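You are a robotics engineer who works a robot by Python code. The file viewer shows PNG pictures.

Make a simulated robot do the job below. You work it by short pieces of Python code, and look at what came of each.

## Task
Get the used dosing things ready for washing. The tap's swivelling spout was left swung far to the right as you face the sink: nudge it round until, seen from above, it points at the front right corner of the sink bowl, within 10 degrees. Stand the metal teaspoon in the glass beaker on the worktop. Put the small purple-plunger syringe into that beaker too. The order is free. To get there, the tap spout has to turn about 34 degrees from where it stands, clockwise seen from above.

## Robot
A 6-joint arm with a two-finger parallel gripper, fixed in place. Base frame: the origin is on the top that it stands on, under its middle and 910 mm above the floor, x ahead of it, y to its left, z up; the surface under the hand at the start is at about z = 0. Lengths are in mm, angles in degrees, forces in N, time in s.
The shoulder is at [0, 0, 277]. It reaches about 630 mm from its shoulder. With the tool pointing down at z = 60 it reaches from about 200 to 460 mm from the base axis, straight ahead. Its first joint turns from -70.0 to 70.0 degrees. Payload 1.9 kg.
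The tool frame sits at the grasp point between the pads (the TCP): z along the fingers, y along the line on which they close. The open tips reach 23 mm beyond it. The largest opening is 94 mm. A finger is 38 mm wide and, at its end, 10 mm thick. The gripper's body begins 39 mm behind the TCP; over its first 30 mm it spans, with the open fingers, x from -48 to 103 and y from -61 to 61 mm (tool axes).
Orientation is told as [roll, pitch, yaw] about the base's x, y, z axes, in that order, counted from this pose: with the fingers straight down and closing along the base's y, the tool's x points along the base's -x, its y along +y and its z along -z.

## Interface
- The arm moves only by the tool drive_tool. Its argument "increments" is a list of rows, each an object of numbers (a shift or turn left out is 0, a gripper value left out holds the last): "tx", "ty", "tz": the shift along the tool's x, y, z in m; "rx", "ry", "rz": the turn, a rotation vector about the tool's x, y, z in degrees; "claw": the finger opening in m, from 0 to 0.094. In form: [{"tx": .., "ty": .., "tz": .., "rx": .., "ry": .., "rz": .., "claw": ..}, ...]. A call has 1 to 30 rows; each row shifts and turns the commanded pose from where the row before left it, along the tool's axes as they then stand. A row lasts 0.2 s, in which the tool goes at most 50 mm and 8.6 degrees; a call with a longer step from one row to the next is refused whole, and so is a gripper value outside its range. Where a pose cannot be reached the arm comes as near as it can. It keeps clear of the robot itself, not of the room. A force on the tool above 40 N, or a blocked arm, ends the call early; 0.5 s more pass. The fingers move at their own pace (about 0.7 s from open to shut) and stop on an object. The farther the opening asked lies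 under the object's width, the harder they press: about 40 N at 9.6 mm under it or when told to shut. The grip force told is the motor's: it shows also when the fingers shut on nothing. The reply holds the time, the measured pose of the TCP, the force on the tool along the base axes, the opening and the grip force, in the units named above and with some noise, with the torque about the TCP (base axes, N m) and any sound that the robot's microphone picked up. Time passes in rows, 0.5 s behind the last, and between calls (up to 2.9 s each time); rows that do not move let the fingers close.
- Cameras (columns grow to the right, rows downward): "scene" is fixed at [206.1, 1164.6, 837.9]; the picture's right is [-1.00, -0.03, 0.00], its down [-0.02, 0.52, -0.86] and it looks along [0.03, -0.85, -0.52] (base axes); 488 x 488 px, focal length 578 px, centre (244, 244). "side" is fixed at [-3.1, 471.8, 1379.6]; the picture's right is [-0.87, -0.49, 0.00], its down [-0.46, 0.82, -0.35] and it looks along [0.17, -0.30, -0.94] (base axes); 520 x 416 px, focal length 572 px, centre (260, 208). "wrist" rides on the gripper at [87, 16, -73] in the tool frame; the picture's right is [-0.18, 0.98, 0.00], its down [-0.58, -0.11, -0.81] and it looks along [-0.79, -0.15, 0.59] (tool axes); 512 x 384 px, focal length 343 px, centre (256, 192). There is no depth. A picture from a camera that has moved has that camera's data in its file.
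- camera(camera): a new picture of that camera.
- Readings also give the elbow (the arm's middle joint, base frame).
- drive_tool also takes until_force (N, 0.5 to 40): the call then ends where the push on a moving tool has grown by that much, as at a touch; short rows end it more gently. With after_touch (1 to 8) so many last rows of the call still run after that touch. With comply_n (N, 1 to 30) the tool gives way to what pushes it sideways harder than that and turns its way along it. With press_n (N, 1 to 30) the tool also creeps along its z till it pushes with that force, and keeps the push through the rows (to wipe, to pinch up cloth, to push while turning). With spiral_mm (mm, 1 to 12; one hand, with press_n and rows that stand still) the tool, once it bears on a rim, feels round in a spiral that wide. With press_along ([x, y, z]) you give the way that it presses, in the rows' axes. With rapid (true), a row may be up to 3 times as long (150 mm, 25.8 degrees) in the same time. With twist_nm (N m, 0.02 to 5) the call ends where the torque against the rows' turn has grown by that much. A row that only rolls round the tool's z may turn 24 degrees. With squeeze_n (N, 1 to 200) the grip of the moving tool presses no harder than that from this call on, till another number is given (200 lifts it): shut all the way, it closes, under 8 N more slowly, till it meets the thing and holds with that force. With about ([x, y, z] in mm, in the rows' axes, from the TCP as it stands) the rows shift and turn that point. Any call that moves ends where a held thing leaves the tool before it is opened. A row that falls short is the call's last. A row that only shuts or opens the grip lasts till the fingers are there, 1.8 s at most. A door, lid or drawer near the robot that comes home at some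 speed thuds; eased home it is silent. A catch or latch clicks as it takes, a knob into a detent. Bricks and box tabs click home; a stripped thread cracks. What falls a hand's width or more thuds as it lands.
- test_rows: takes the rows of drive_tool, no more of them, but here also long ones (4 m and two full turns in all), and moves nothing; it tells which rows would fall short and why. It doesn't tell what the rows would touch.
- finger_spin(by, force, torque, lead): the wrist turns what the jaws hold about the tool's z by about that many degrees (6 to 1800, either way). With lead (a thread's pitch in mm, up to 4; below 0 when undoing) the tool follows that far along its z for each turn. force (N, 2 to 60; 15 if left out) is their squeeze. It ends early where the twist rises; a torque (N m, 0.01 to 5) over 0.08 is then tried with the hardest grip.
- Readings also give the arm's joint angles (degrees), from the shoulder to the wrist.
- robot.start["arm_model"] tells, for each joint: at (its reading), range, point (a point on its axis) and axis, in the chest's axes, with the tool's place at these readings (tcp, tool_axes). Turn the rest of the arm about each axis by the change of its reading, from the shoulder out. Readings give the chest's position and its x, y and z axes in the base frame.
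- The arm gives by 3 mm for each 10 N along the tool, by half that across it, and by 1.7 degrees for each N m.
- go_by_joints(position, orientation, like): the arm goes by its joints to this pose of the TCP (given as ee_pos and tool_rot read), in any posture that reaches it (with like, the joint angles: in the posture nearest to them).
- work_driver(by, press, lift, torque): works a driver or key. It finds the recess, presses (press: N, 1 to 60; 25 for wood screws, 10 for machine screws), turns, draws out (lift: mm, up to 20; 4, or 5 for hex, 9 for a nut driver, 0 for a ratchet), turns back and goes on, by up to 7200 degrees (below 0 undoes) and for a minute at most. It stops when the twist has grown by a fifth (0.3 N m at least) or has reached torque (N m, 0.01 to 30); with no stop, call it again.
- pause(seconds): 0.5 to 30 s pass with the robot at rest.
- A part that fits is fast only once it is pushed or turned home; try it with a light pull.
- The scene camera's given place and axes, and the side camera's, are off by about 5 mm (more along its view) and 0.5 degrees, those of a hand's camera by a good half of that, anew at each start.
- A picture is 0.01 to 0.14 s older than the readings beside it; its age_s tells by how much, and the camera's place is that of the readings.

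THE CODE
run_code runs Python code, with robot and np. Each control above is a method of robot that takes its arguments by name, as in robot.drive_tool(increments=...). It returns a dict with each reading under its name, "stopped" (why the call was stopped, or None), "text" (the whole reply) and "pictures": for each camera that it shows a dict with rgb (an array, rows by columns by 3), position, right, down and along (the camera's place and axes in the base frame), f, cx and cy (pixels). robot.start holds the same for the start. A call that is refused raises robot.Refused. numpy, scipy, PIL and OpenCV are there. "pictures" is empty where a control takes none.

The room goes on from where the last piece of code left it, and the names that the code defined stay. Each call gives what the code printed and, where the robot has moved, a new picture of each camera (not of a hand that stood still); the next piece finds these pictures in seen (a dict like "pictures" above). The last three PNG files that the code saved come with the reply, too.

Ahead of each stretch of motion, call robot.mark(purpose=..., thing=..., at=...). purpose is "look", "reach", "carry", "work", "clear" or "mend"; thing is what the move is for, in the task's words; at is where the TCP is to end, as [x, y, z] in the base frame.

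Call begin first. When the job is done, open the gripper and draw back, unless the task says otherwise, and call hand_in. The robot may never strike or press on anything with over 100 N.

Request:
begin()

```text
The code runs in /workdir/runs/start0.
time: 0.0
ee_pos: [274.1, -145.1, 372.8]
tool_rot: [0.0, 0.0, 0.0]
wrist_force: [0.4, 1.0, -0.6]
torque: [0.0, 0.03, 0.02]
finger_gap: 94.2
grip_force: 0.1
joint angles: [27.8, 19.7, 0.0, 69.3, -36.0, 110.9, -63.8]
elbow: [94.7, -52.2, 514.2]
chest position: [0.5, 0.2, 277.9]
chest axes: [[1.0, 0.0002, 0.0], [-0.0002, 1.0, 0.0], [0.0, 0.0, 1.0]]
at 0 s; pictures: scene, wrist, side
```

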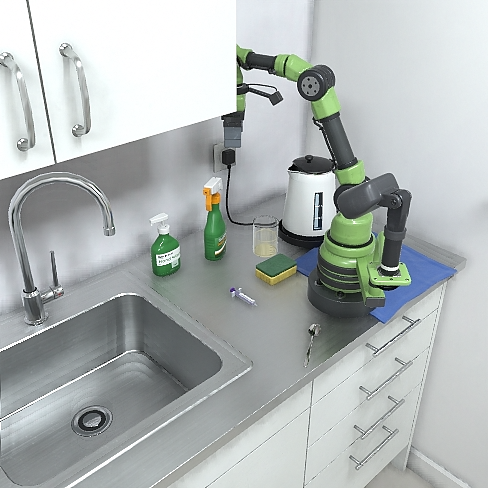

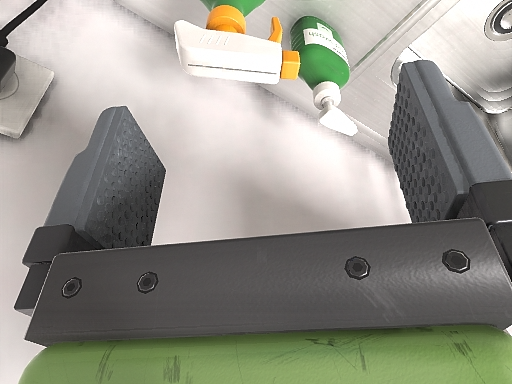

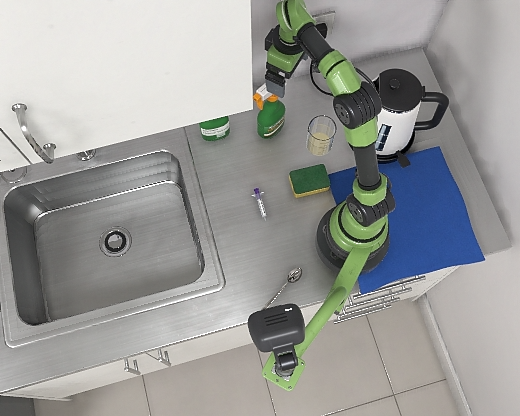

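```python
from PIL import Image
print(robot.start.keys())
print(robot.start['arm_model'])
for k,p in robot.start['pictures'].items():
    print(k,{a:b for a,b in p.items() if a!='rgb'})
def save(p,name,box=None,s=2):
    im=Image.fromarray(p['rgb'] if isinstance(p,dict) else p)
    if box: im=im.crop(box)
    im=im.resize((int(im.width*s),int(im.height*s)),Image.BICUBIC); im.save(name)
P=robot.start['pictures']
save(P['scene'],'a.png',None,2.5); save(P['side'],'b.png',None,2.5)
```

```text
dict_keys(['stopped', 'text', 'time', 'ee_pos', 'tool_rot', 'wrist_force', 'torque', 'finger_gap', 'grip_force', 'joint angles', 'elbow', 'chest position', 'chest axes', 'pictures', 'arm_model'])
{'at': [27.81, 19.68, 0.0, 69.27, -36.0, 110.92, -63.77], 'range': [[-68.0, 68.0], [-84.0, 118.0], [0.0, 0.0], [2.0, 147.0], [-164.0, 164.0], [-164.0, 164.0], [-172.0, 172.0]], 'point': [[0.0, 0.0, -107.0], [0.0, 0.0, 0.0], [23.0, -12.1, 72.8], [97.0, -51.2, 234.4], [153.9, -81.2, 259.9], [275.6, -145.3, 262.4], [275.6, -145.4, 202.4]], 'axis': [[0.0, 0.0, -1.0], [0.4665, 0.8845, 0.0], [0.0, 0.0, 0.0], [0.4665, 0.8845, 0.0], [0.8844, -0.4664, 0.0183], [0.7774, 0.382, -0.4997], [0.0007, -0.0003, -1.0]], 'slides': [False, False, False, False, False, False, False], 'tcp': [275.7, -145.4, 95.4], 'tool_axes': [[-1.0, 0.0008, -0.0007], [0.0008, 1.0, -0.0003], [0.0007, -0.0003, -1.0]]}
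scene {'position': array([ 206.1, 1164.6,  837.9]), 'right': array([-0.9996, -0.0298,  0.    ]), 'down': array([-0.0154,  0.5178, -0.8554]), 'along': array([ 0.0255, -0.855 , -0.518 ]), 'f': 577.6, 'cx': 244.0, 'cy': 244.0, 'age_s': 0.028}
wrist {'position': array([ 190.2, -130. ,  446.7]), 'right': array([1.841e-01, 9.829e-01, 3.000e-04]), 'down': array([ 0.5822, -0.1093,  0.8057]), 'along': array([ 0.7919, -0.1482, -0.5923]), 'f': 342.6, 'cx': 256.0, 'cy': 192.0, 'age_s': 0.038}
side {'position': array([  -3.1,  471.8, 1379.6]), 'right': array([-0.8716, -0.4902,  0.    ]), 'down': array([-0.4599,  0.8177, -0.3463]), 'along': array([ 0.1698, -0.3019, -0.9381]), 'f': 571.5, 'cx': 260.0, 'cy': 208.0, 'age_s': 0.047}
at 0 s; pictures: a.png, b.png
```

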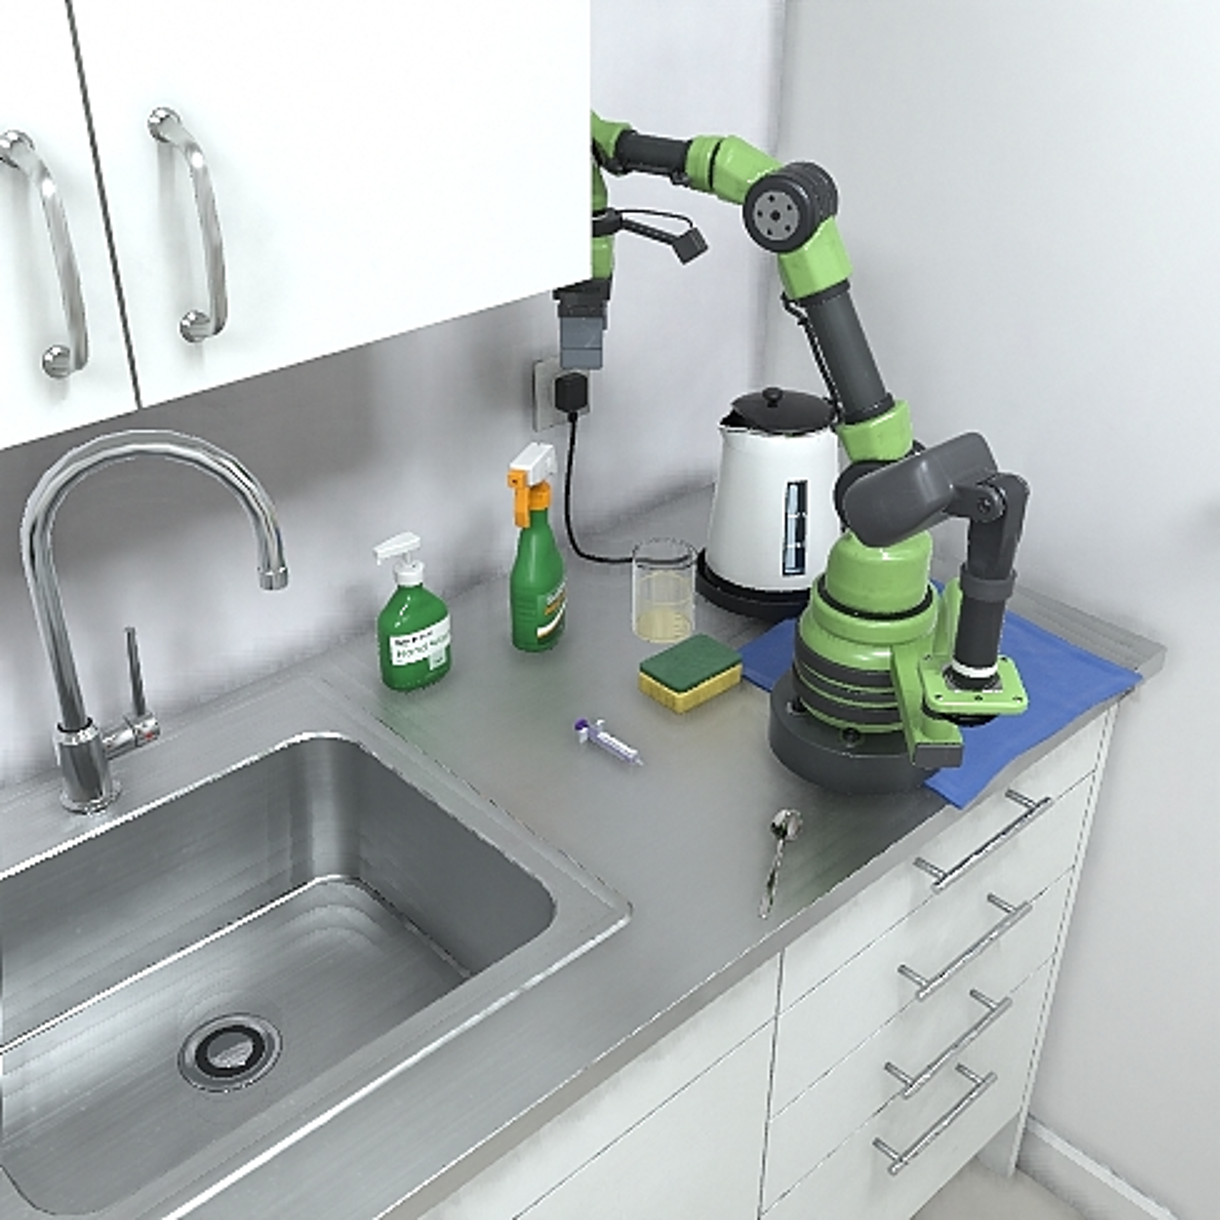

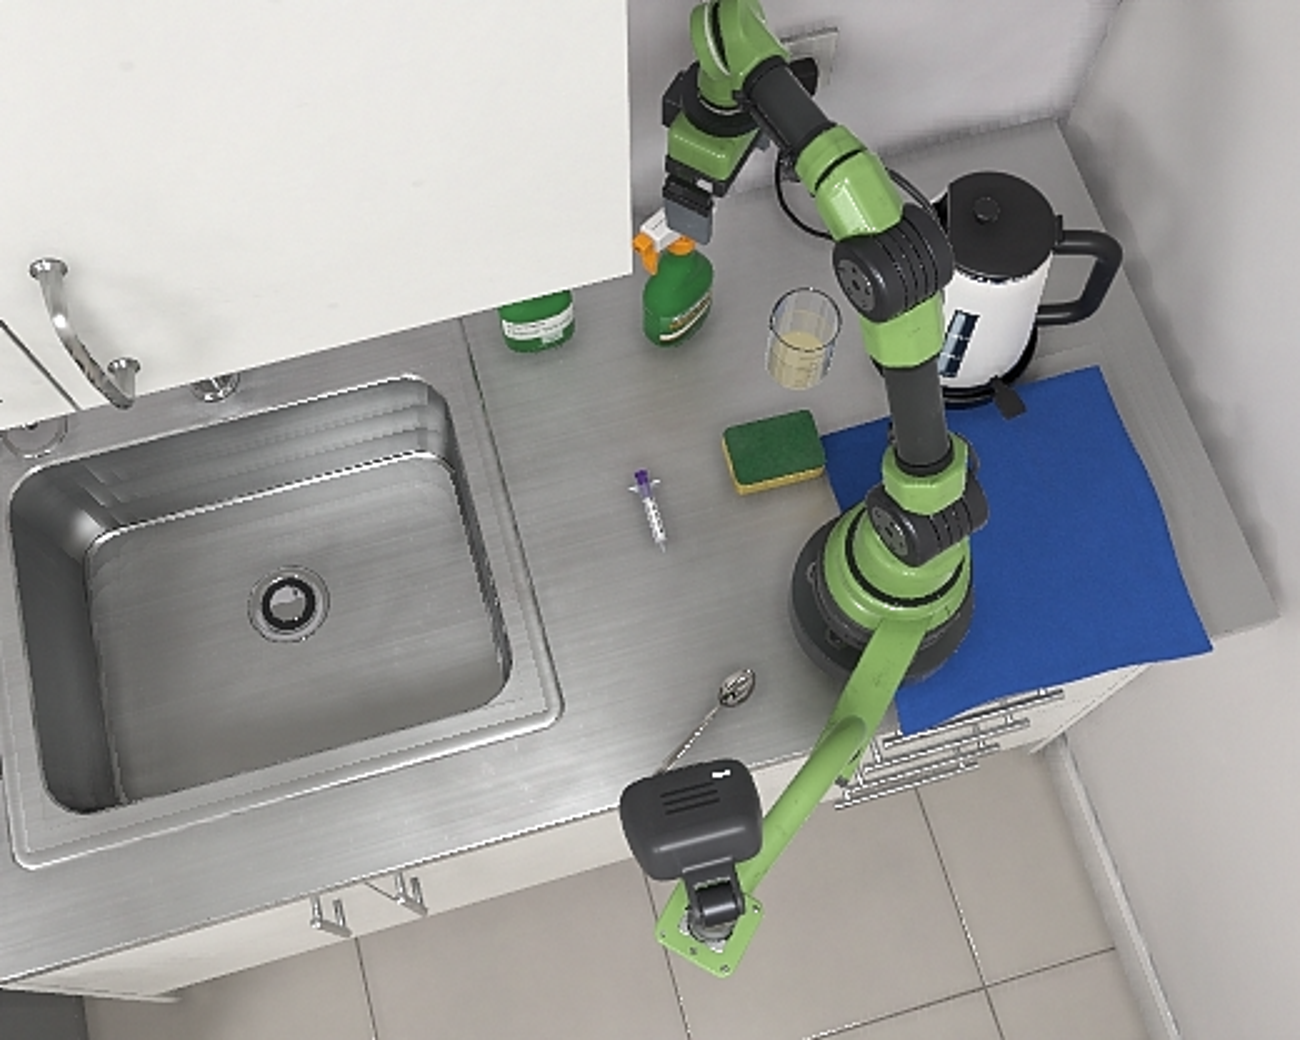

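```python
from PIL import ImageDraw
def grab(c,n=6):
    ps=[robot.camera(camera=c)['pictures'][c] for _ in range(n)]
    p=dict(ps[-1]); p['rgb']=np.mean([q['rgb'].astype(float) for q in ps],0).round().astype(np.uint8); return p
S0=grab('scene'); D0=grab('side'); W0=grab('wrist',3)
def ray(p,u,v):
    d=p['along']+p['right']*(u-p['cx'])/p['f']+p['down']*(v-p['cy'])/p['f']; return np.array(p['position'],float),d/np.linalg.norm(d)
def onz(p,u,v,z=0):
    o,d=ray(p,u,v); return o+d*(z-o[2])/d[2]
def proj(p,X):
    d=np.array(X,float)-p['position']; w=d@p['along']; return np.stack([p['cx']+p['f']*(d@p['right'])/w,p['cy']+p['f']*(d@p['down'])/w],-1)
def tri(*obs):
    A=np.zeros((3,3));b=np.zeros(3);L=[]
    for p,u,v in obs:
        o,d=ray(p,u,v);M=np.eye(3)-np.outer(d,d);A+=M;b+=M@o;L.append((M,o))
    X=np.linalg.solve(A,b);return X,[round(float(np.linalg.norm(M@(X-o))),1) for M,o in L]
def zoom(p,box,s,name=None,step=10,pts=None):
    im=Image.fromarray(p['rgb']).crop(box); im=im.resize((int(im.width*s),int(im.height*s)),Image.BICUBIC)
    d=ImageDraw.Draw(im)
    for u in range((box[0]//step+1)*step,box[2],step):
        d.line([((u-box[0])*s,0),((u-box[0])*s,8)],fill=(255,0,0)); d.text(((u-box[0])*s-8,10),str(u),fill=(255,0,0))
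    for v in range((box[1]//step+1)*step,box[3],step):
        d.line([(0,(v-box[1])*s),(8,(v-box[1])*s)],fill=(255,0,0)); d.text((10,(v-box[1])*s-5),str(v),fill=(255,0,0))
    for u in range((box[0]//step+1)*step,box[2],step):
        for v in range((box[1]//step+1)*step,box[3],step):
            x,y=(u-box[0])*s,(v-box[1])*s; d.rectangle([x-.5,y-.5,x+.5,y+.5],fill=(255,0,0))
    if pts is not None:
        for X in pts:
            u,v=proj(p,X); x,y=(u-box[0])*s,(v-box[1])*s; d.ellipse([x-2,y-2,x+2,y+2],fill=(255,0,255))
    if name: im.save(name)
    return im
np.set_printoptions(precision=1,suppress=True)
zoom(S0,(215,205,345,375),7,'a.png'); zoom(D0,(235,105,355,325),6,'b.png'); zoom(S0,(0,160,140,340),6,'c.png')
```

```text
at 0 s; pictures: a.png, b.png, c.png
```

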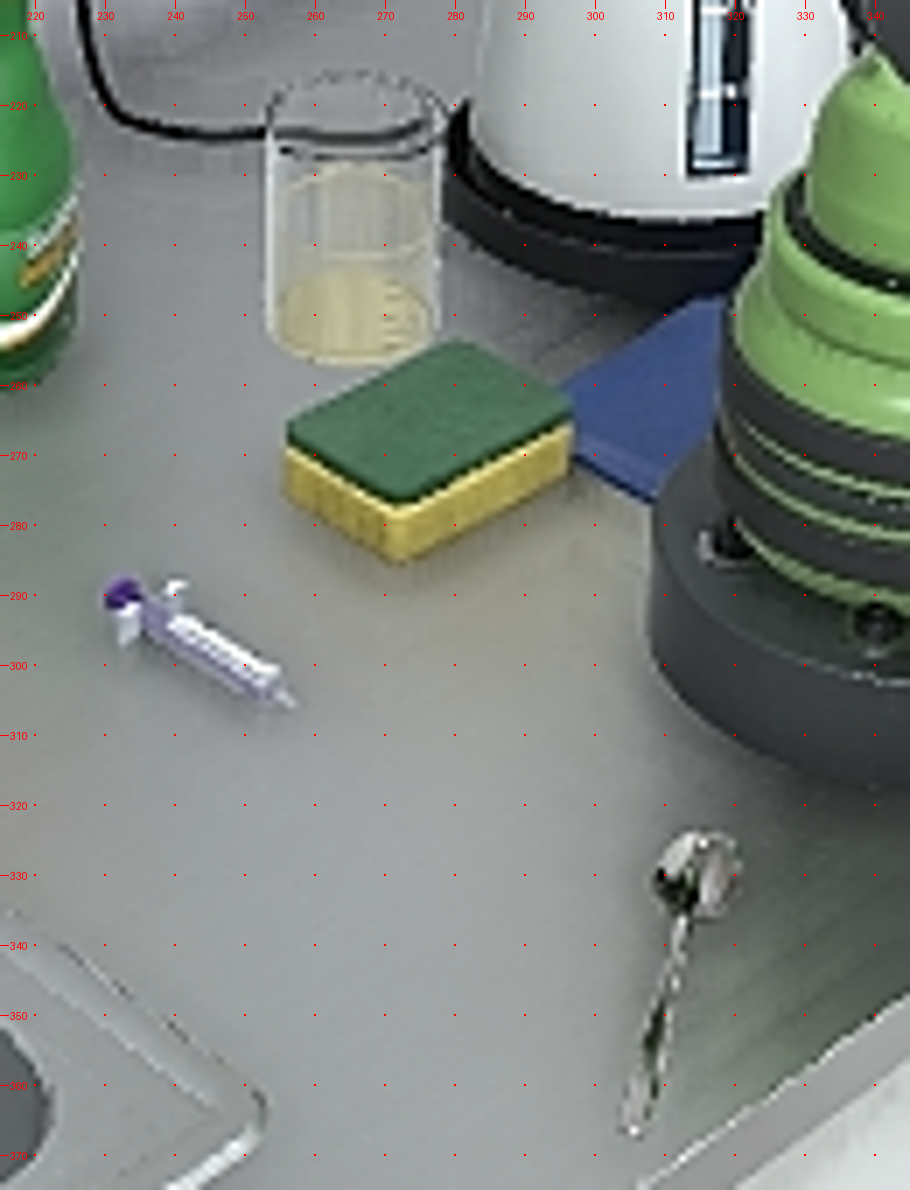

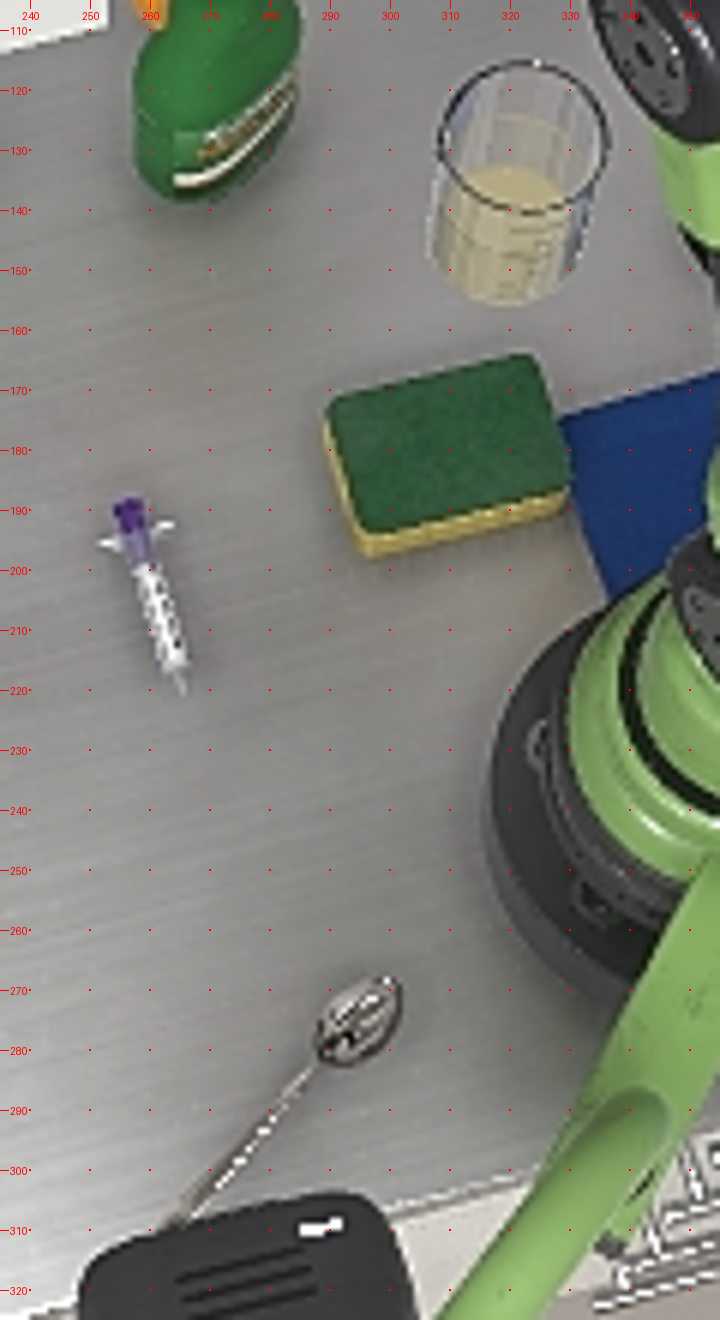

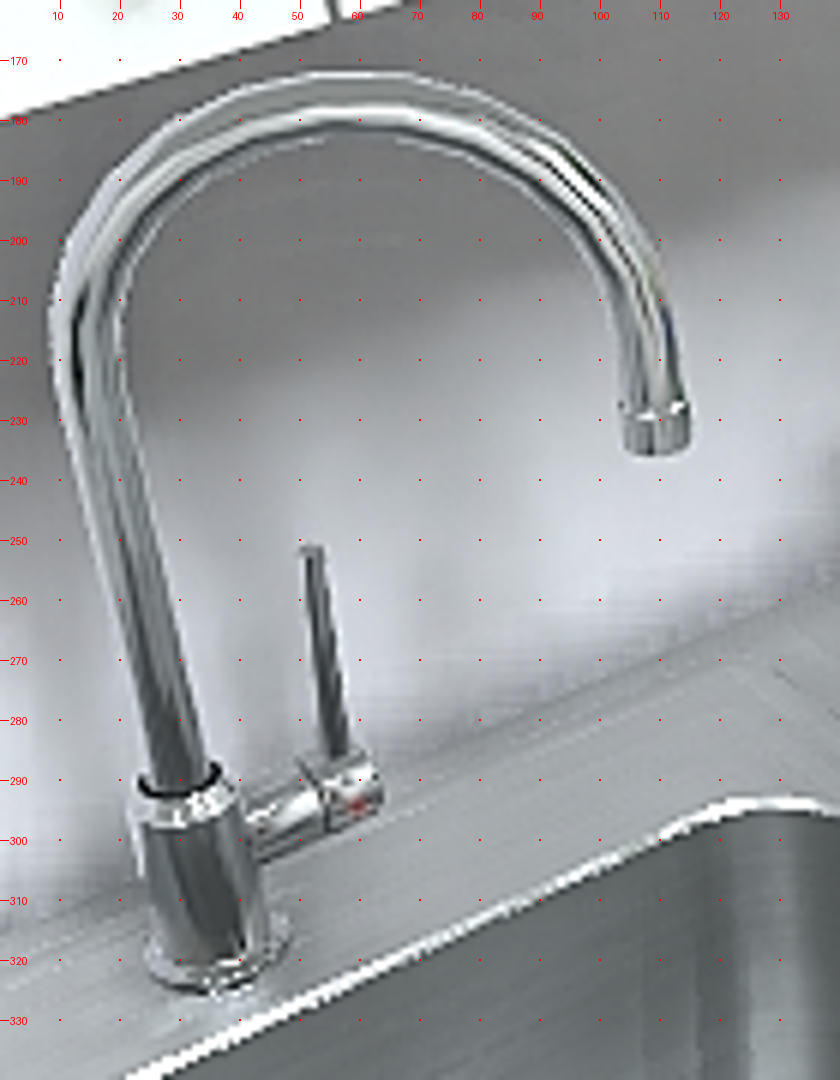

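```python
def t2(n,a,b): 
    X,e=tri((S0,*a),(D0,*b)); print(n,X,e); return X
t2('syr tip',(257.3,305.8),(265.7,220.5))
t2('syr plunger',(232.2,289.7),(256.3,189.5))
t2('spoon bowl',(314.6,330),(294.7,275.3))
t2('beaker top',(266,221.5),(322.3,127.7))
t2('beaker bot',(265.5,250.3),(319.3,144.3))
t2('sponge top',(276.5,265),(309.8,178.8))
t2('sink rim corner',(253,364),(224.5,287))
t2('drain',(92,421),(115.5,241.5))
t2('tap base',(36,318),(86,153.5))
t2('cab corner',(236.3,111.5),(253,109.3))
t2('kettle knob',(309,157.5),(394.7,83.5))
t2('post plate',(390,275),(283.5,370))
t2('counter corner',(466,259),(511,246))
t2('handle low',(78,130.5),(49,148.5))
t2('handle up',(65,49.5),(19,108.5))
for n,p,uv in [('spoon end',S0,(305.5,367.3)),('spoon tip',S0,(316,324)),('spoon tipD',D0,(300.5,268.3)),('spoon D',D0,(264,309)),('syr tip S',S0,(257.3,305.8)),('syr tip D',D0,(265.7,220.5)),('tap',S0,(36,318))]:
    print(n,onz(p,*uv,3))
zoom(D0,(0,130,240,360),5,'a.png'); zoom(S0,(100,260,280,440),6,'b.png'); zoom(S0,(300,160,440,330),6,'c.png')
```

```text
syr tip [213.   48.4 -10.3] [5.9, 5.9]
syr plunger [276.3 -14.2  -9. ] [5.7, 5.7]
spoon bowl [ 81.1 139.5  -7.1] [4.8, 4.8]
beaker top [ 194.  -215.1   76.9] [7.0, 7.0]
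beaker bot [ 193.1 -215.2  -15.7] [6.5, 6.5]
sponge top [ 165.1 -101.6   10. ] [6.5, 6.5]
sink rim corner [218.7 249.  -12.3] [4.6, 4.6]
drain [ 584.1  259.9 -185.2] [5.4, 5.4]
tap base [724.8 119.4  -3.8] [3.8, 3.8]
cab corner [262.2  15.6 460.2] [6.5, 6.5]
kettle knob [  77.4 -328.6  217.5] [6.5, 6.5]
post plate [ -3.7 379.8 308.7] [4.4, 4.4]
counter corner [-364.8 -204.6  -28.5] [5.1, 5.1]
handle low [508.5 273.7 512. ] [6.3, 6.3]
handle up [509.7 271.5 639.8] [6.3, 6.3]
spoon end [105.7 273.6   3. ]
spoon tip [ 73.3 132.3   3. ]
spoon tipD [ 81.  118.2   3. ]
spoon D [110.4 250.3   3. ]
syr tip S [207.2  68.4   3. ]
syr tip D [216.8  51.2   3. ]
tap [716.3 129.7   3. ]
at 0 s; pictures: a.png, b.png, c.png
```

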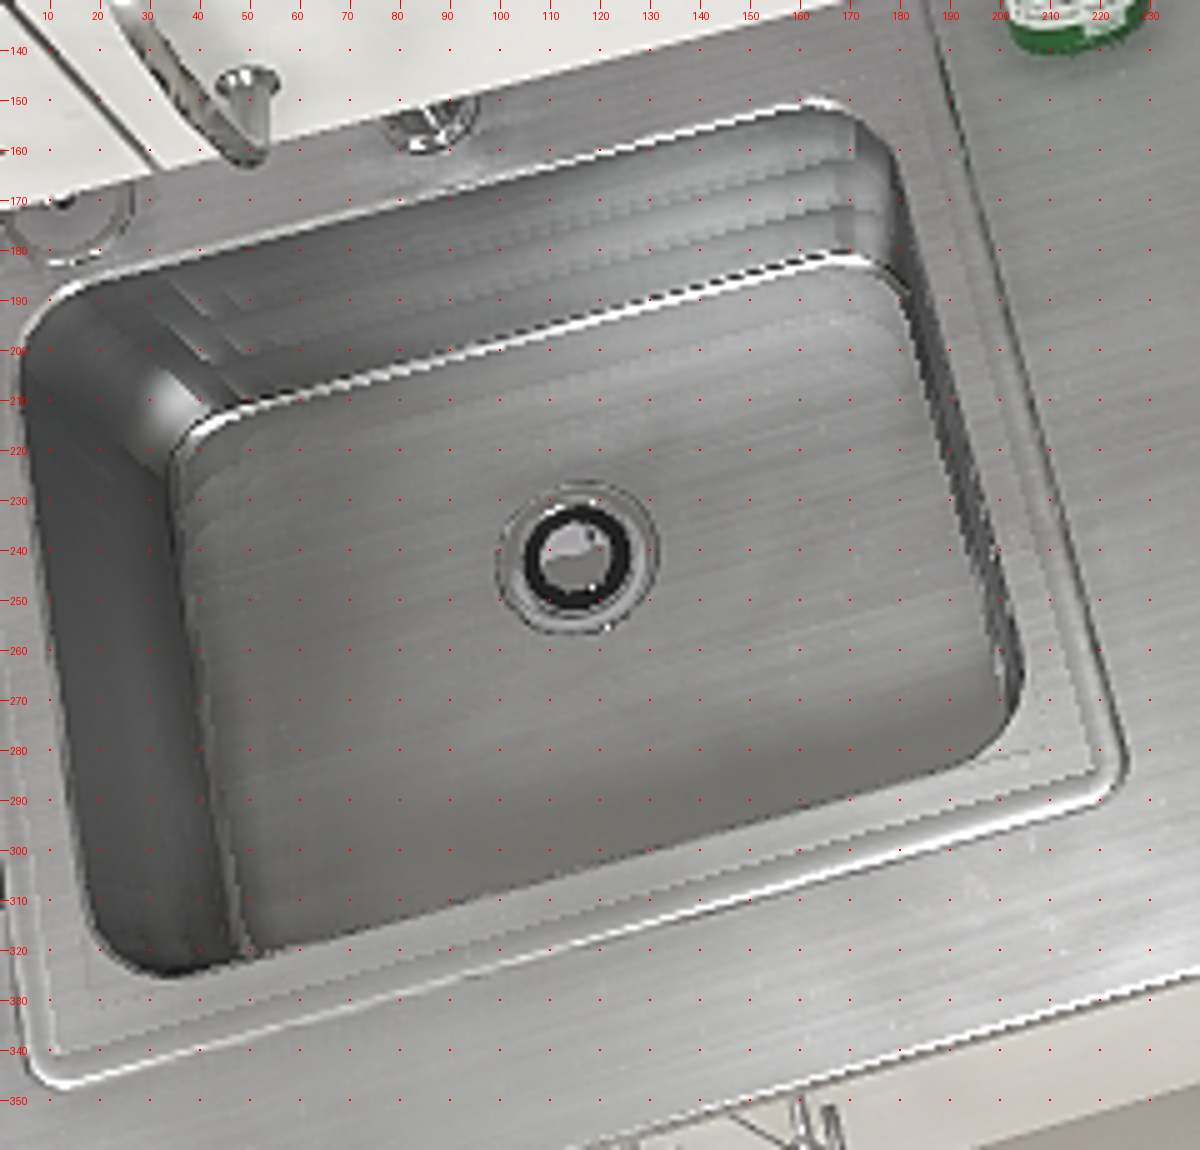

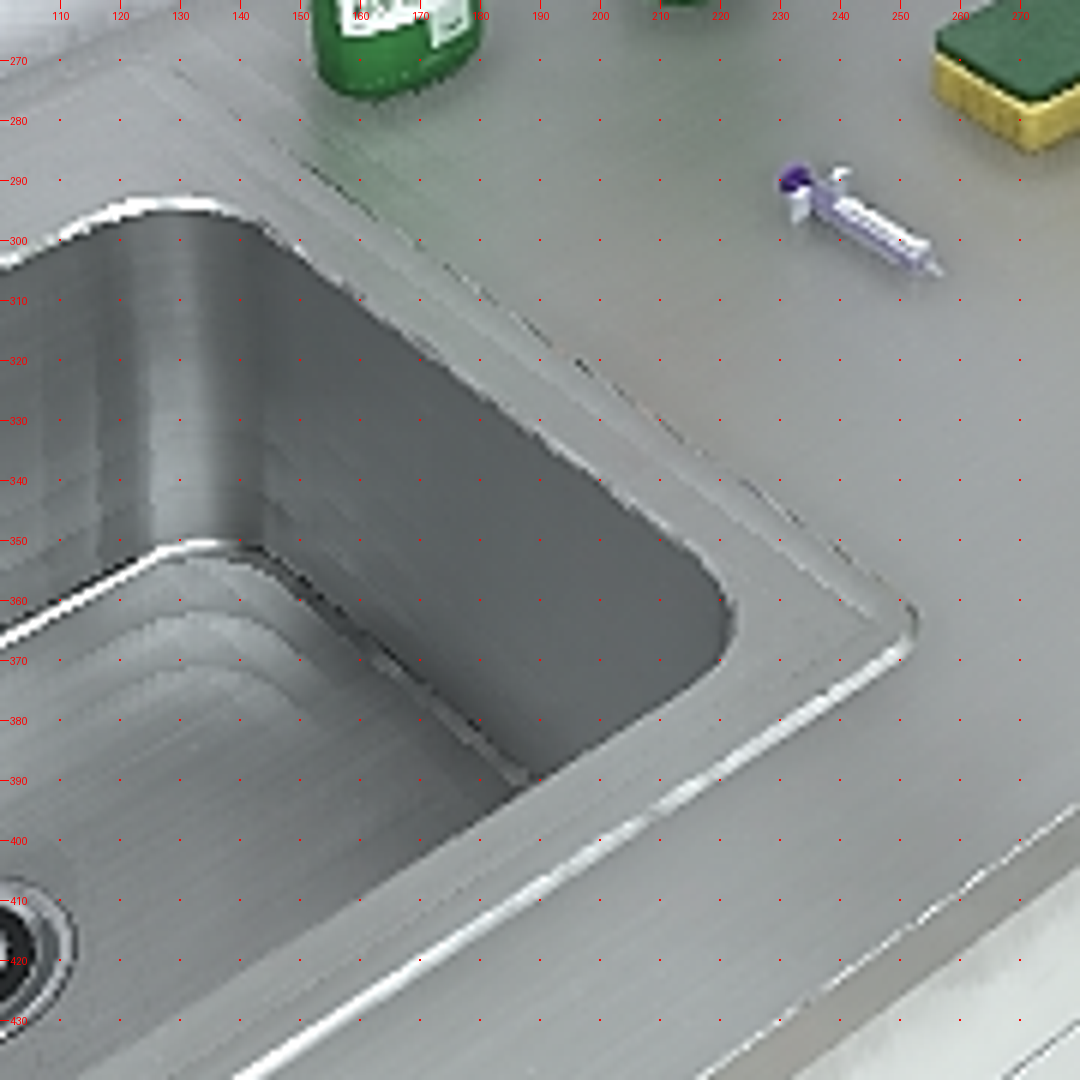

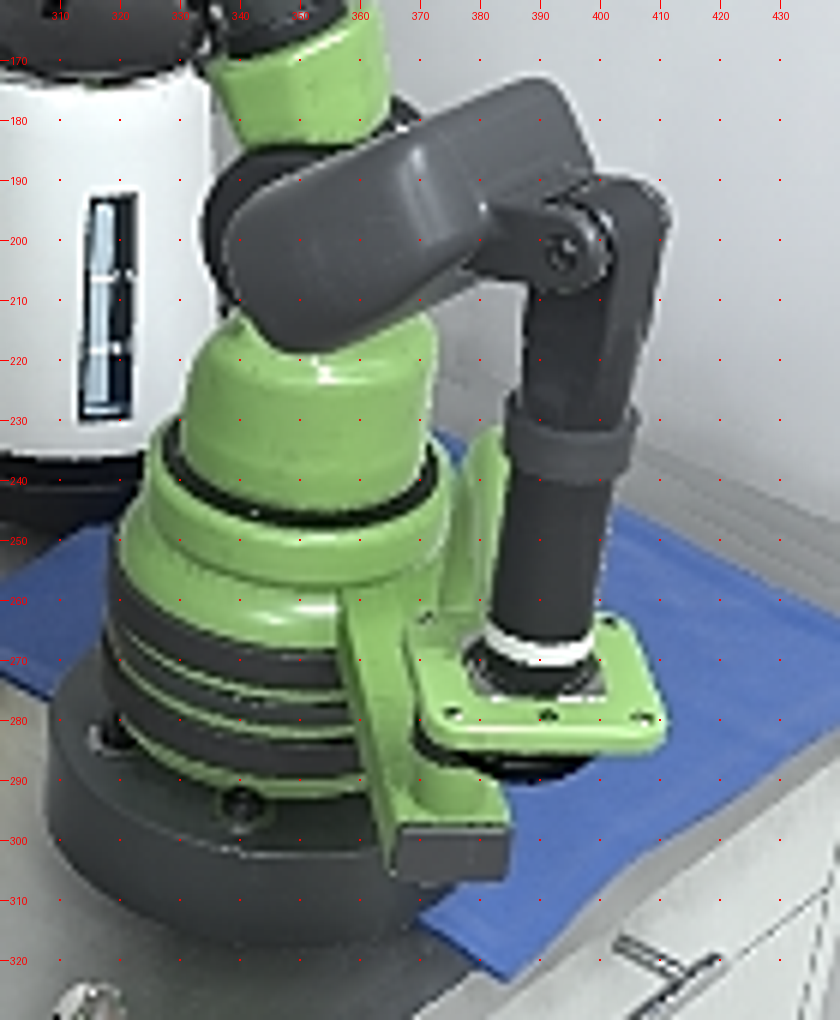

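```python
from scipy.spatial.transform import Rotation as Rot
R0=np.diag([-1.,1,-1])
def Rrpy(r): return Rot.from_euler('xyz',r,degrees=True).as_matrix()@R0
def rpy(R): return Rot.from_matrix(R@R0.T).as_euler('xyz',degrees=True)
p0=np.array(robot.start['ee_pos']);
tips=[p0+R0@np.array([x,y,23]) for x in(-19,19) for y in (-57,-47,47,57)]
zoom(S0,(205,40,300,170),8,'a.png',pts=tips+[W0['position']]); zoom(D0,(245,0,345,110),8,'b.png',pts=tips+[W0['position']])
circ=[[90*np.cos(a),90*np.sin(a),0] for a in np.linspace(0,2*np.pi,40)]
zoom(D0,(240,190,410,400),5,'c.png',pts=circ)
```

```text
at 0 s; pictures: a.png, b.png, c.png
```

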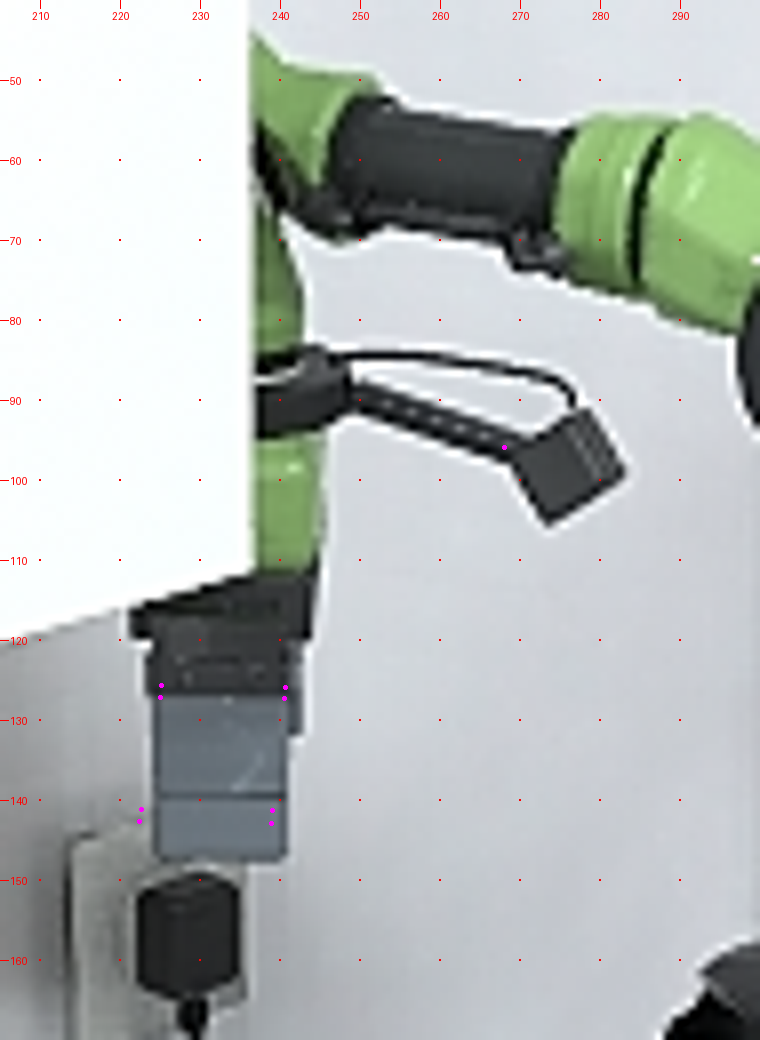

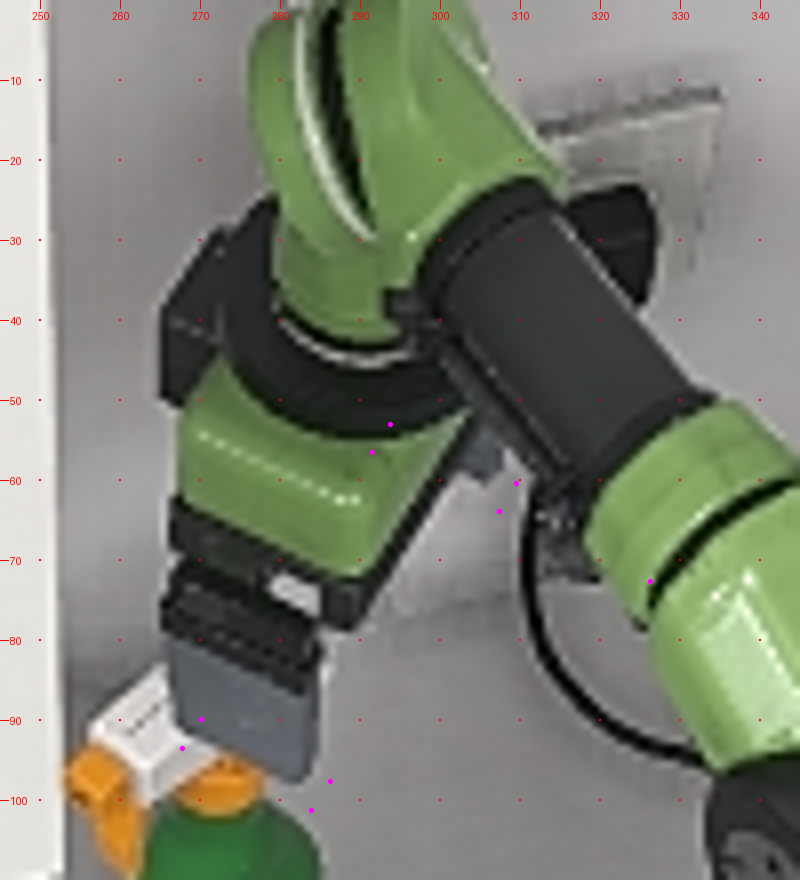

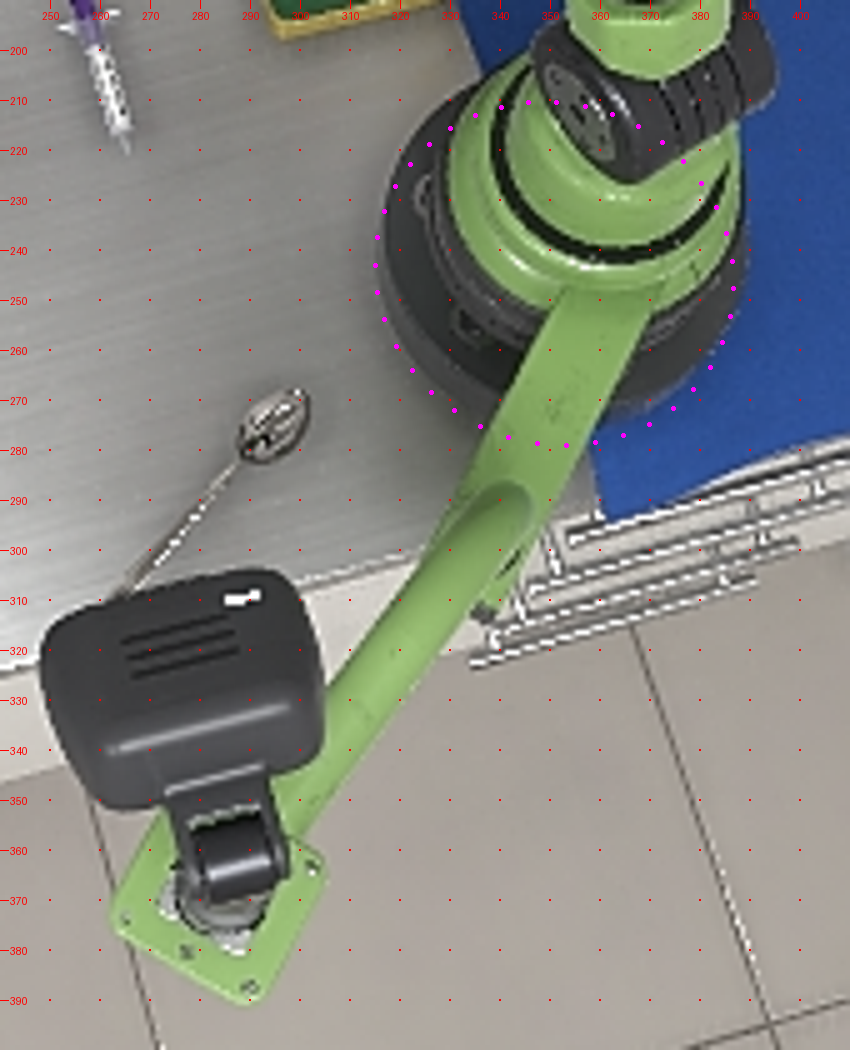

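```python
from scipy.optimize import least_squares
def adj(p,x):
    q=dict(p); Rr=Rot.from_rotvec(np.radians(x[3:6])).as_matrix()
    q['position']=p['position']+x[:3]
    for k in('right','down','along'): q[k]=Rr@p[k]
    return q
pairs=[('syr tip',(257.3,305.8),(265.7,220.5),6,2),('syr pl',(232.2,289.7),(256.3,189.5),8,2),('bowl',(314.6,330),(294.7,275.3),6,3),
('beaker top',(266,221.5),(322.3,127.7),None,0),('beaker bot',(265.5,250.3),(319.3,144.3),3,3),('sponge',(276.5,265),(309.8,178.8),None,0),
('sinkc',(253,364),(224.5,287),1,2),('drain',(92,421),(115.5,241.5),None,0),('cab',(236.3,111.5),(253,109.3),None,0),('knob',(309,157.5),(394.7,83.5),None,0),
('hl',(78,130.5),(49.5,147),None,0),('hu',(65,49.5),(19,108.5),None,0),('cloth1',(384.5,323.5),(361.3,294.5),2,2),('cloth2',(457,271.5),(485,260),2,3),('screw1',(375.3,278.5),(265,374),None,0),('screw2',(407,279.5),(290,387.3),None,0)]
known=[('S',[293.1,-88.1,349.8],(224.2,147.5)),('S',[255.1,-88.1,349.8],(240.7,147.8)),('D',[293.1,-88.1,349.8],(267,90.5)),('D',[255.1,-88.1,349.8],(283.7,98.5))]
bD=[(315.5,240),(318,253),(325,264),(334,271),(365,273),(377,267),(386,254)]; bS=[(308.5,296),(315,306),(325,313),(340,317),(355,317.3),(368,313.5)]
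def BA():
    def res(x):
        S=adj(S0,x[:6]);D=adj(D0,x[6:12]);r=[x[:3]/5,x[3:6]/.4,x[6:9]/5,x[9:12]/.4]
        for i,(n,a,b,z,s) in enumerate(pairs):
            X=x[13+3*i:16+3*i]; r+= [(proj(S,X)-a)/.6,(proj(D,X)-b)/.6]
            if z is not None: r.append([(X[2]-z)/s])
        for c,X,uv in known: r.append((proj(S if c=='S' else D,X)-uv)/.8)
        r.append([(np.linalg.norm(onz(D,*u)[:2])-x[12])/2.5 for u in bD]); r.append([(np.linalg.norm(onz(S,*u)[:2])-x[12])/2.5 for u in bS])
        return np.concatenate(r)
    x0=np.concatenate([np.zeros(12),[90]]+[tri((S0,*a),(D0,*b))[0] for n,a,b,z,s in pairs])
    s=least_squares(res,x0,loss='soft_l1'); return s
s=BA(); x=s.x; xS,xD=x[:6].copy(),x[6:12].copy()
print(np.round(x[:13],2).tolist(),s.cost); print(s.fun)
for i,pp in enumerate(pairs): print(pp[0],x[13+3*i:16+3*i])
S=adj(S0,xS);D=adj(D0,xD)
for n,p,uv in [('spoon end',S,(305.5,367.3)),('spoon tip',S,(316,324)),('spoon tipD',D,(300.5,268.3)),('spoon D',D,(264,309)),('neck S',S,(312.7,336)),('neck D',D,(288,282)),('tap',S,(36,318)),('tapD',D,(86,151))]:
    print(n,onz(p,*uv,4))
import cv2
def ortho(p,z,xr=(-150,950),yr=(-450,650),sc=1):
    ys=np.arange(yr[1],yr[0],-1/sc); xs=np.arange(xr[1],xr[0],-1/sc)
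    Y,X=np.meshgrid(ys,xs); uv=proj(p,np.stack([X,Y,np.full_like(X,z)],-1)).astype(np.float32)-.5
    im=Image.fromarray(cv2.remap(p['rgb'],uv[...,0],uv[...,1],cv2.INTER_CUBIC)); d=ImageDraw.Draw(im)
    st=100 if sc<2 else (20 if sc<6 else 10)
    for xx in range(int(np.ceil(xr[0]/st))*st,xr[1],st):
        d.text((2,(xr[1]-xx)*sc-5),str(xx),fill=(255,0,0))
        for yy in range(int(np.ceil(yr[0]/st))*st,yr[1],st):
            a,b=(yr[1]-yy)*sc,(xr[1]-xx)*sc; d.ellipse([a-1,b-1,a+1,b+1],fill=(255,0,0)); d.text((a-8,2),str(yy),fill=(255,0,0))
    return im
ortho(S,0).save('a.png'); ortho(D,0).save('b.png')
```

```text
[1.49, 2.74, 3.6, -0.33, -0.05, 0.14, -1.52, 0.46, -4.94, 0.14, -0.02, -0.2, 88.14] 5.505252293223195
[ 0.3  0.5  0.7 -0.8 -0.1  0.4 -0.3  0.1 -1.   0.3 -0.  -0.5 -0.2 -0.
  0.1  0.1  0.   0.3  0.  -0.2 -0.2 -0.   0.   0.4  0.1 -0.3  0.6 -0.2
 -0.1  0.1  0.1  0.1  0.2 -0.1 -0.2  0.2 -0.2 -0.1  0.2  0.1  0.2  0.2
 -0.1 -0.3  0.2  0.1  0.  -0.1 -0.1 -0.3 -0.1  0.2  0.2  0.2  0.  -0.1
 -0.1 -0.4 -0.2  0.4  0.2  0.2  0.1 -0.2 -0.1 -0.2 -0.2  0.1  0.3 -0.1
 -0.  -0.6 -0.1  0.3 -0.7  0.3  0.1 -0.3 -0.2 -0.3 -0.   0.2  0.2  0.6
 -0.3  0.6 -0.4  0.   0.1 -0.6 -0.1  0.3  0.2  0.2  0.1 -0.9  0.4  1.3
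 -0.6 -0.7  0.3  0.  -0.  -0.6]
syr tip [212.5  57.1   6.1]
syr pl [275.   -4.5   7.9]
bowl [ 82.2 146.5   7.9]
beaker top [ 193.4 -200.7   95.3]
beaker bot [ 192.5 -201.1    3.6]
sponge [165.  -89.6  28.3]
sinkc [218.6 254.1   1.4]
drain [ 580.7  264.5 -170.4]
cab [260.8  24.5 471.2]
knob [  78.2 -310.1  236. ]
hl [507.5 274.4 518. ]
hu [507.5 275.2 645.9]
cloth1 [-81.1 109.1   1.7]
cloth2 [-311.1 -118.3   -0.1]
screw1 [ 24.7 405.3 326.1]
screw2 [-25.1 403.7 324.2]
spoon end [109.3 263.    4. ]
spoon tip [ 76.8 119.2   4. ]
spoon tipD [ 78.3 123.4   4. ]
spoon D [108.1 254.7   4. ]
neck S [ 87.3 161.9   4. ]
neck D [ 88.9 168.6   4. ]
tap [726.8 117.5   4. ]
tapD [724.  117.9   4. ]
at 0 s; pictures: a.png, b.png
```

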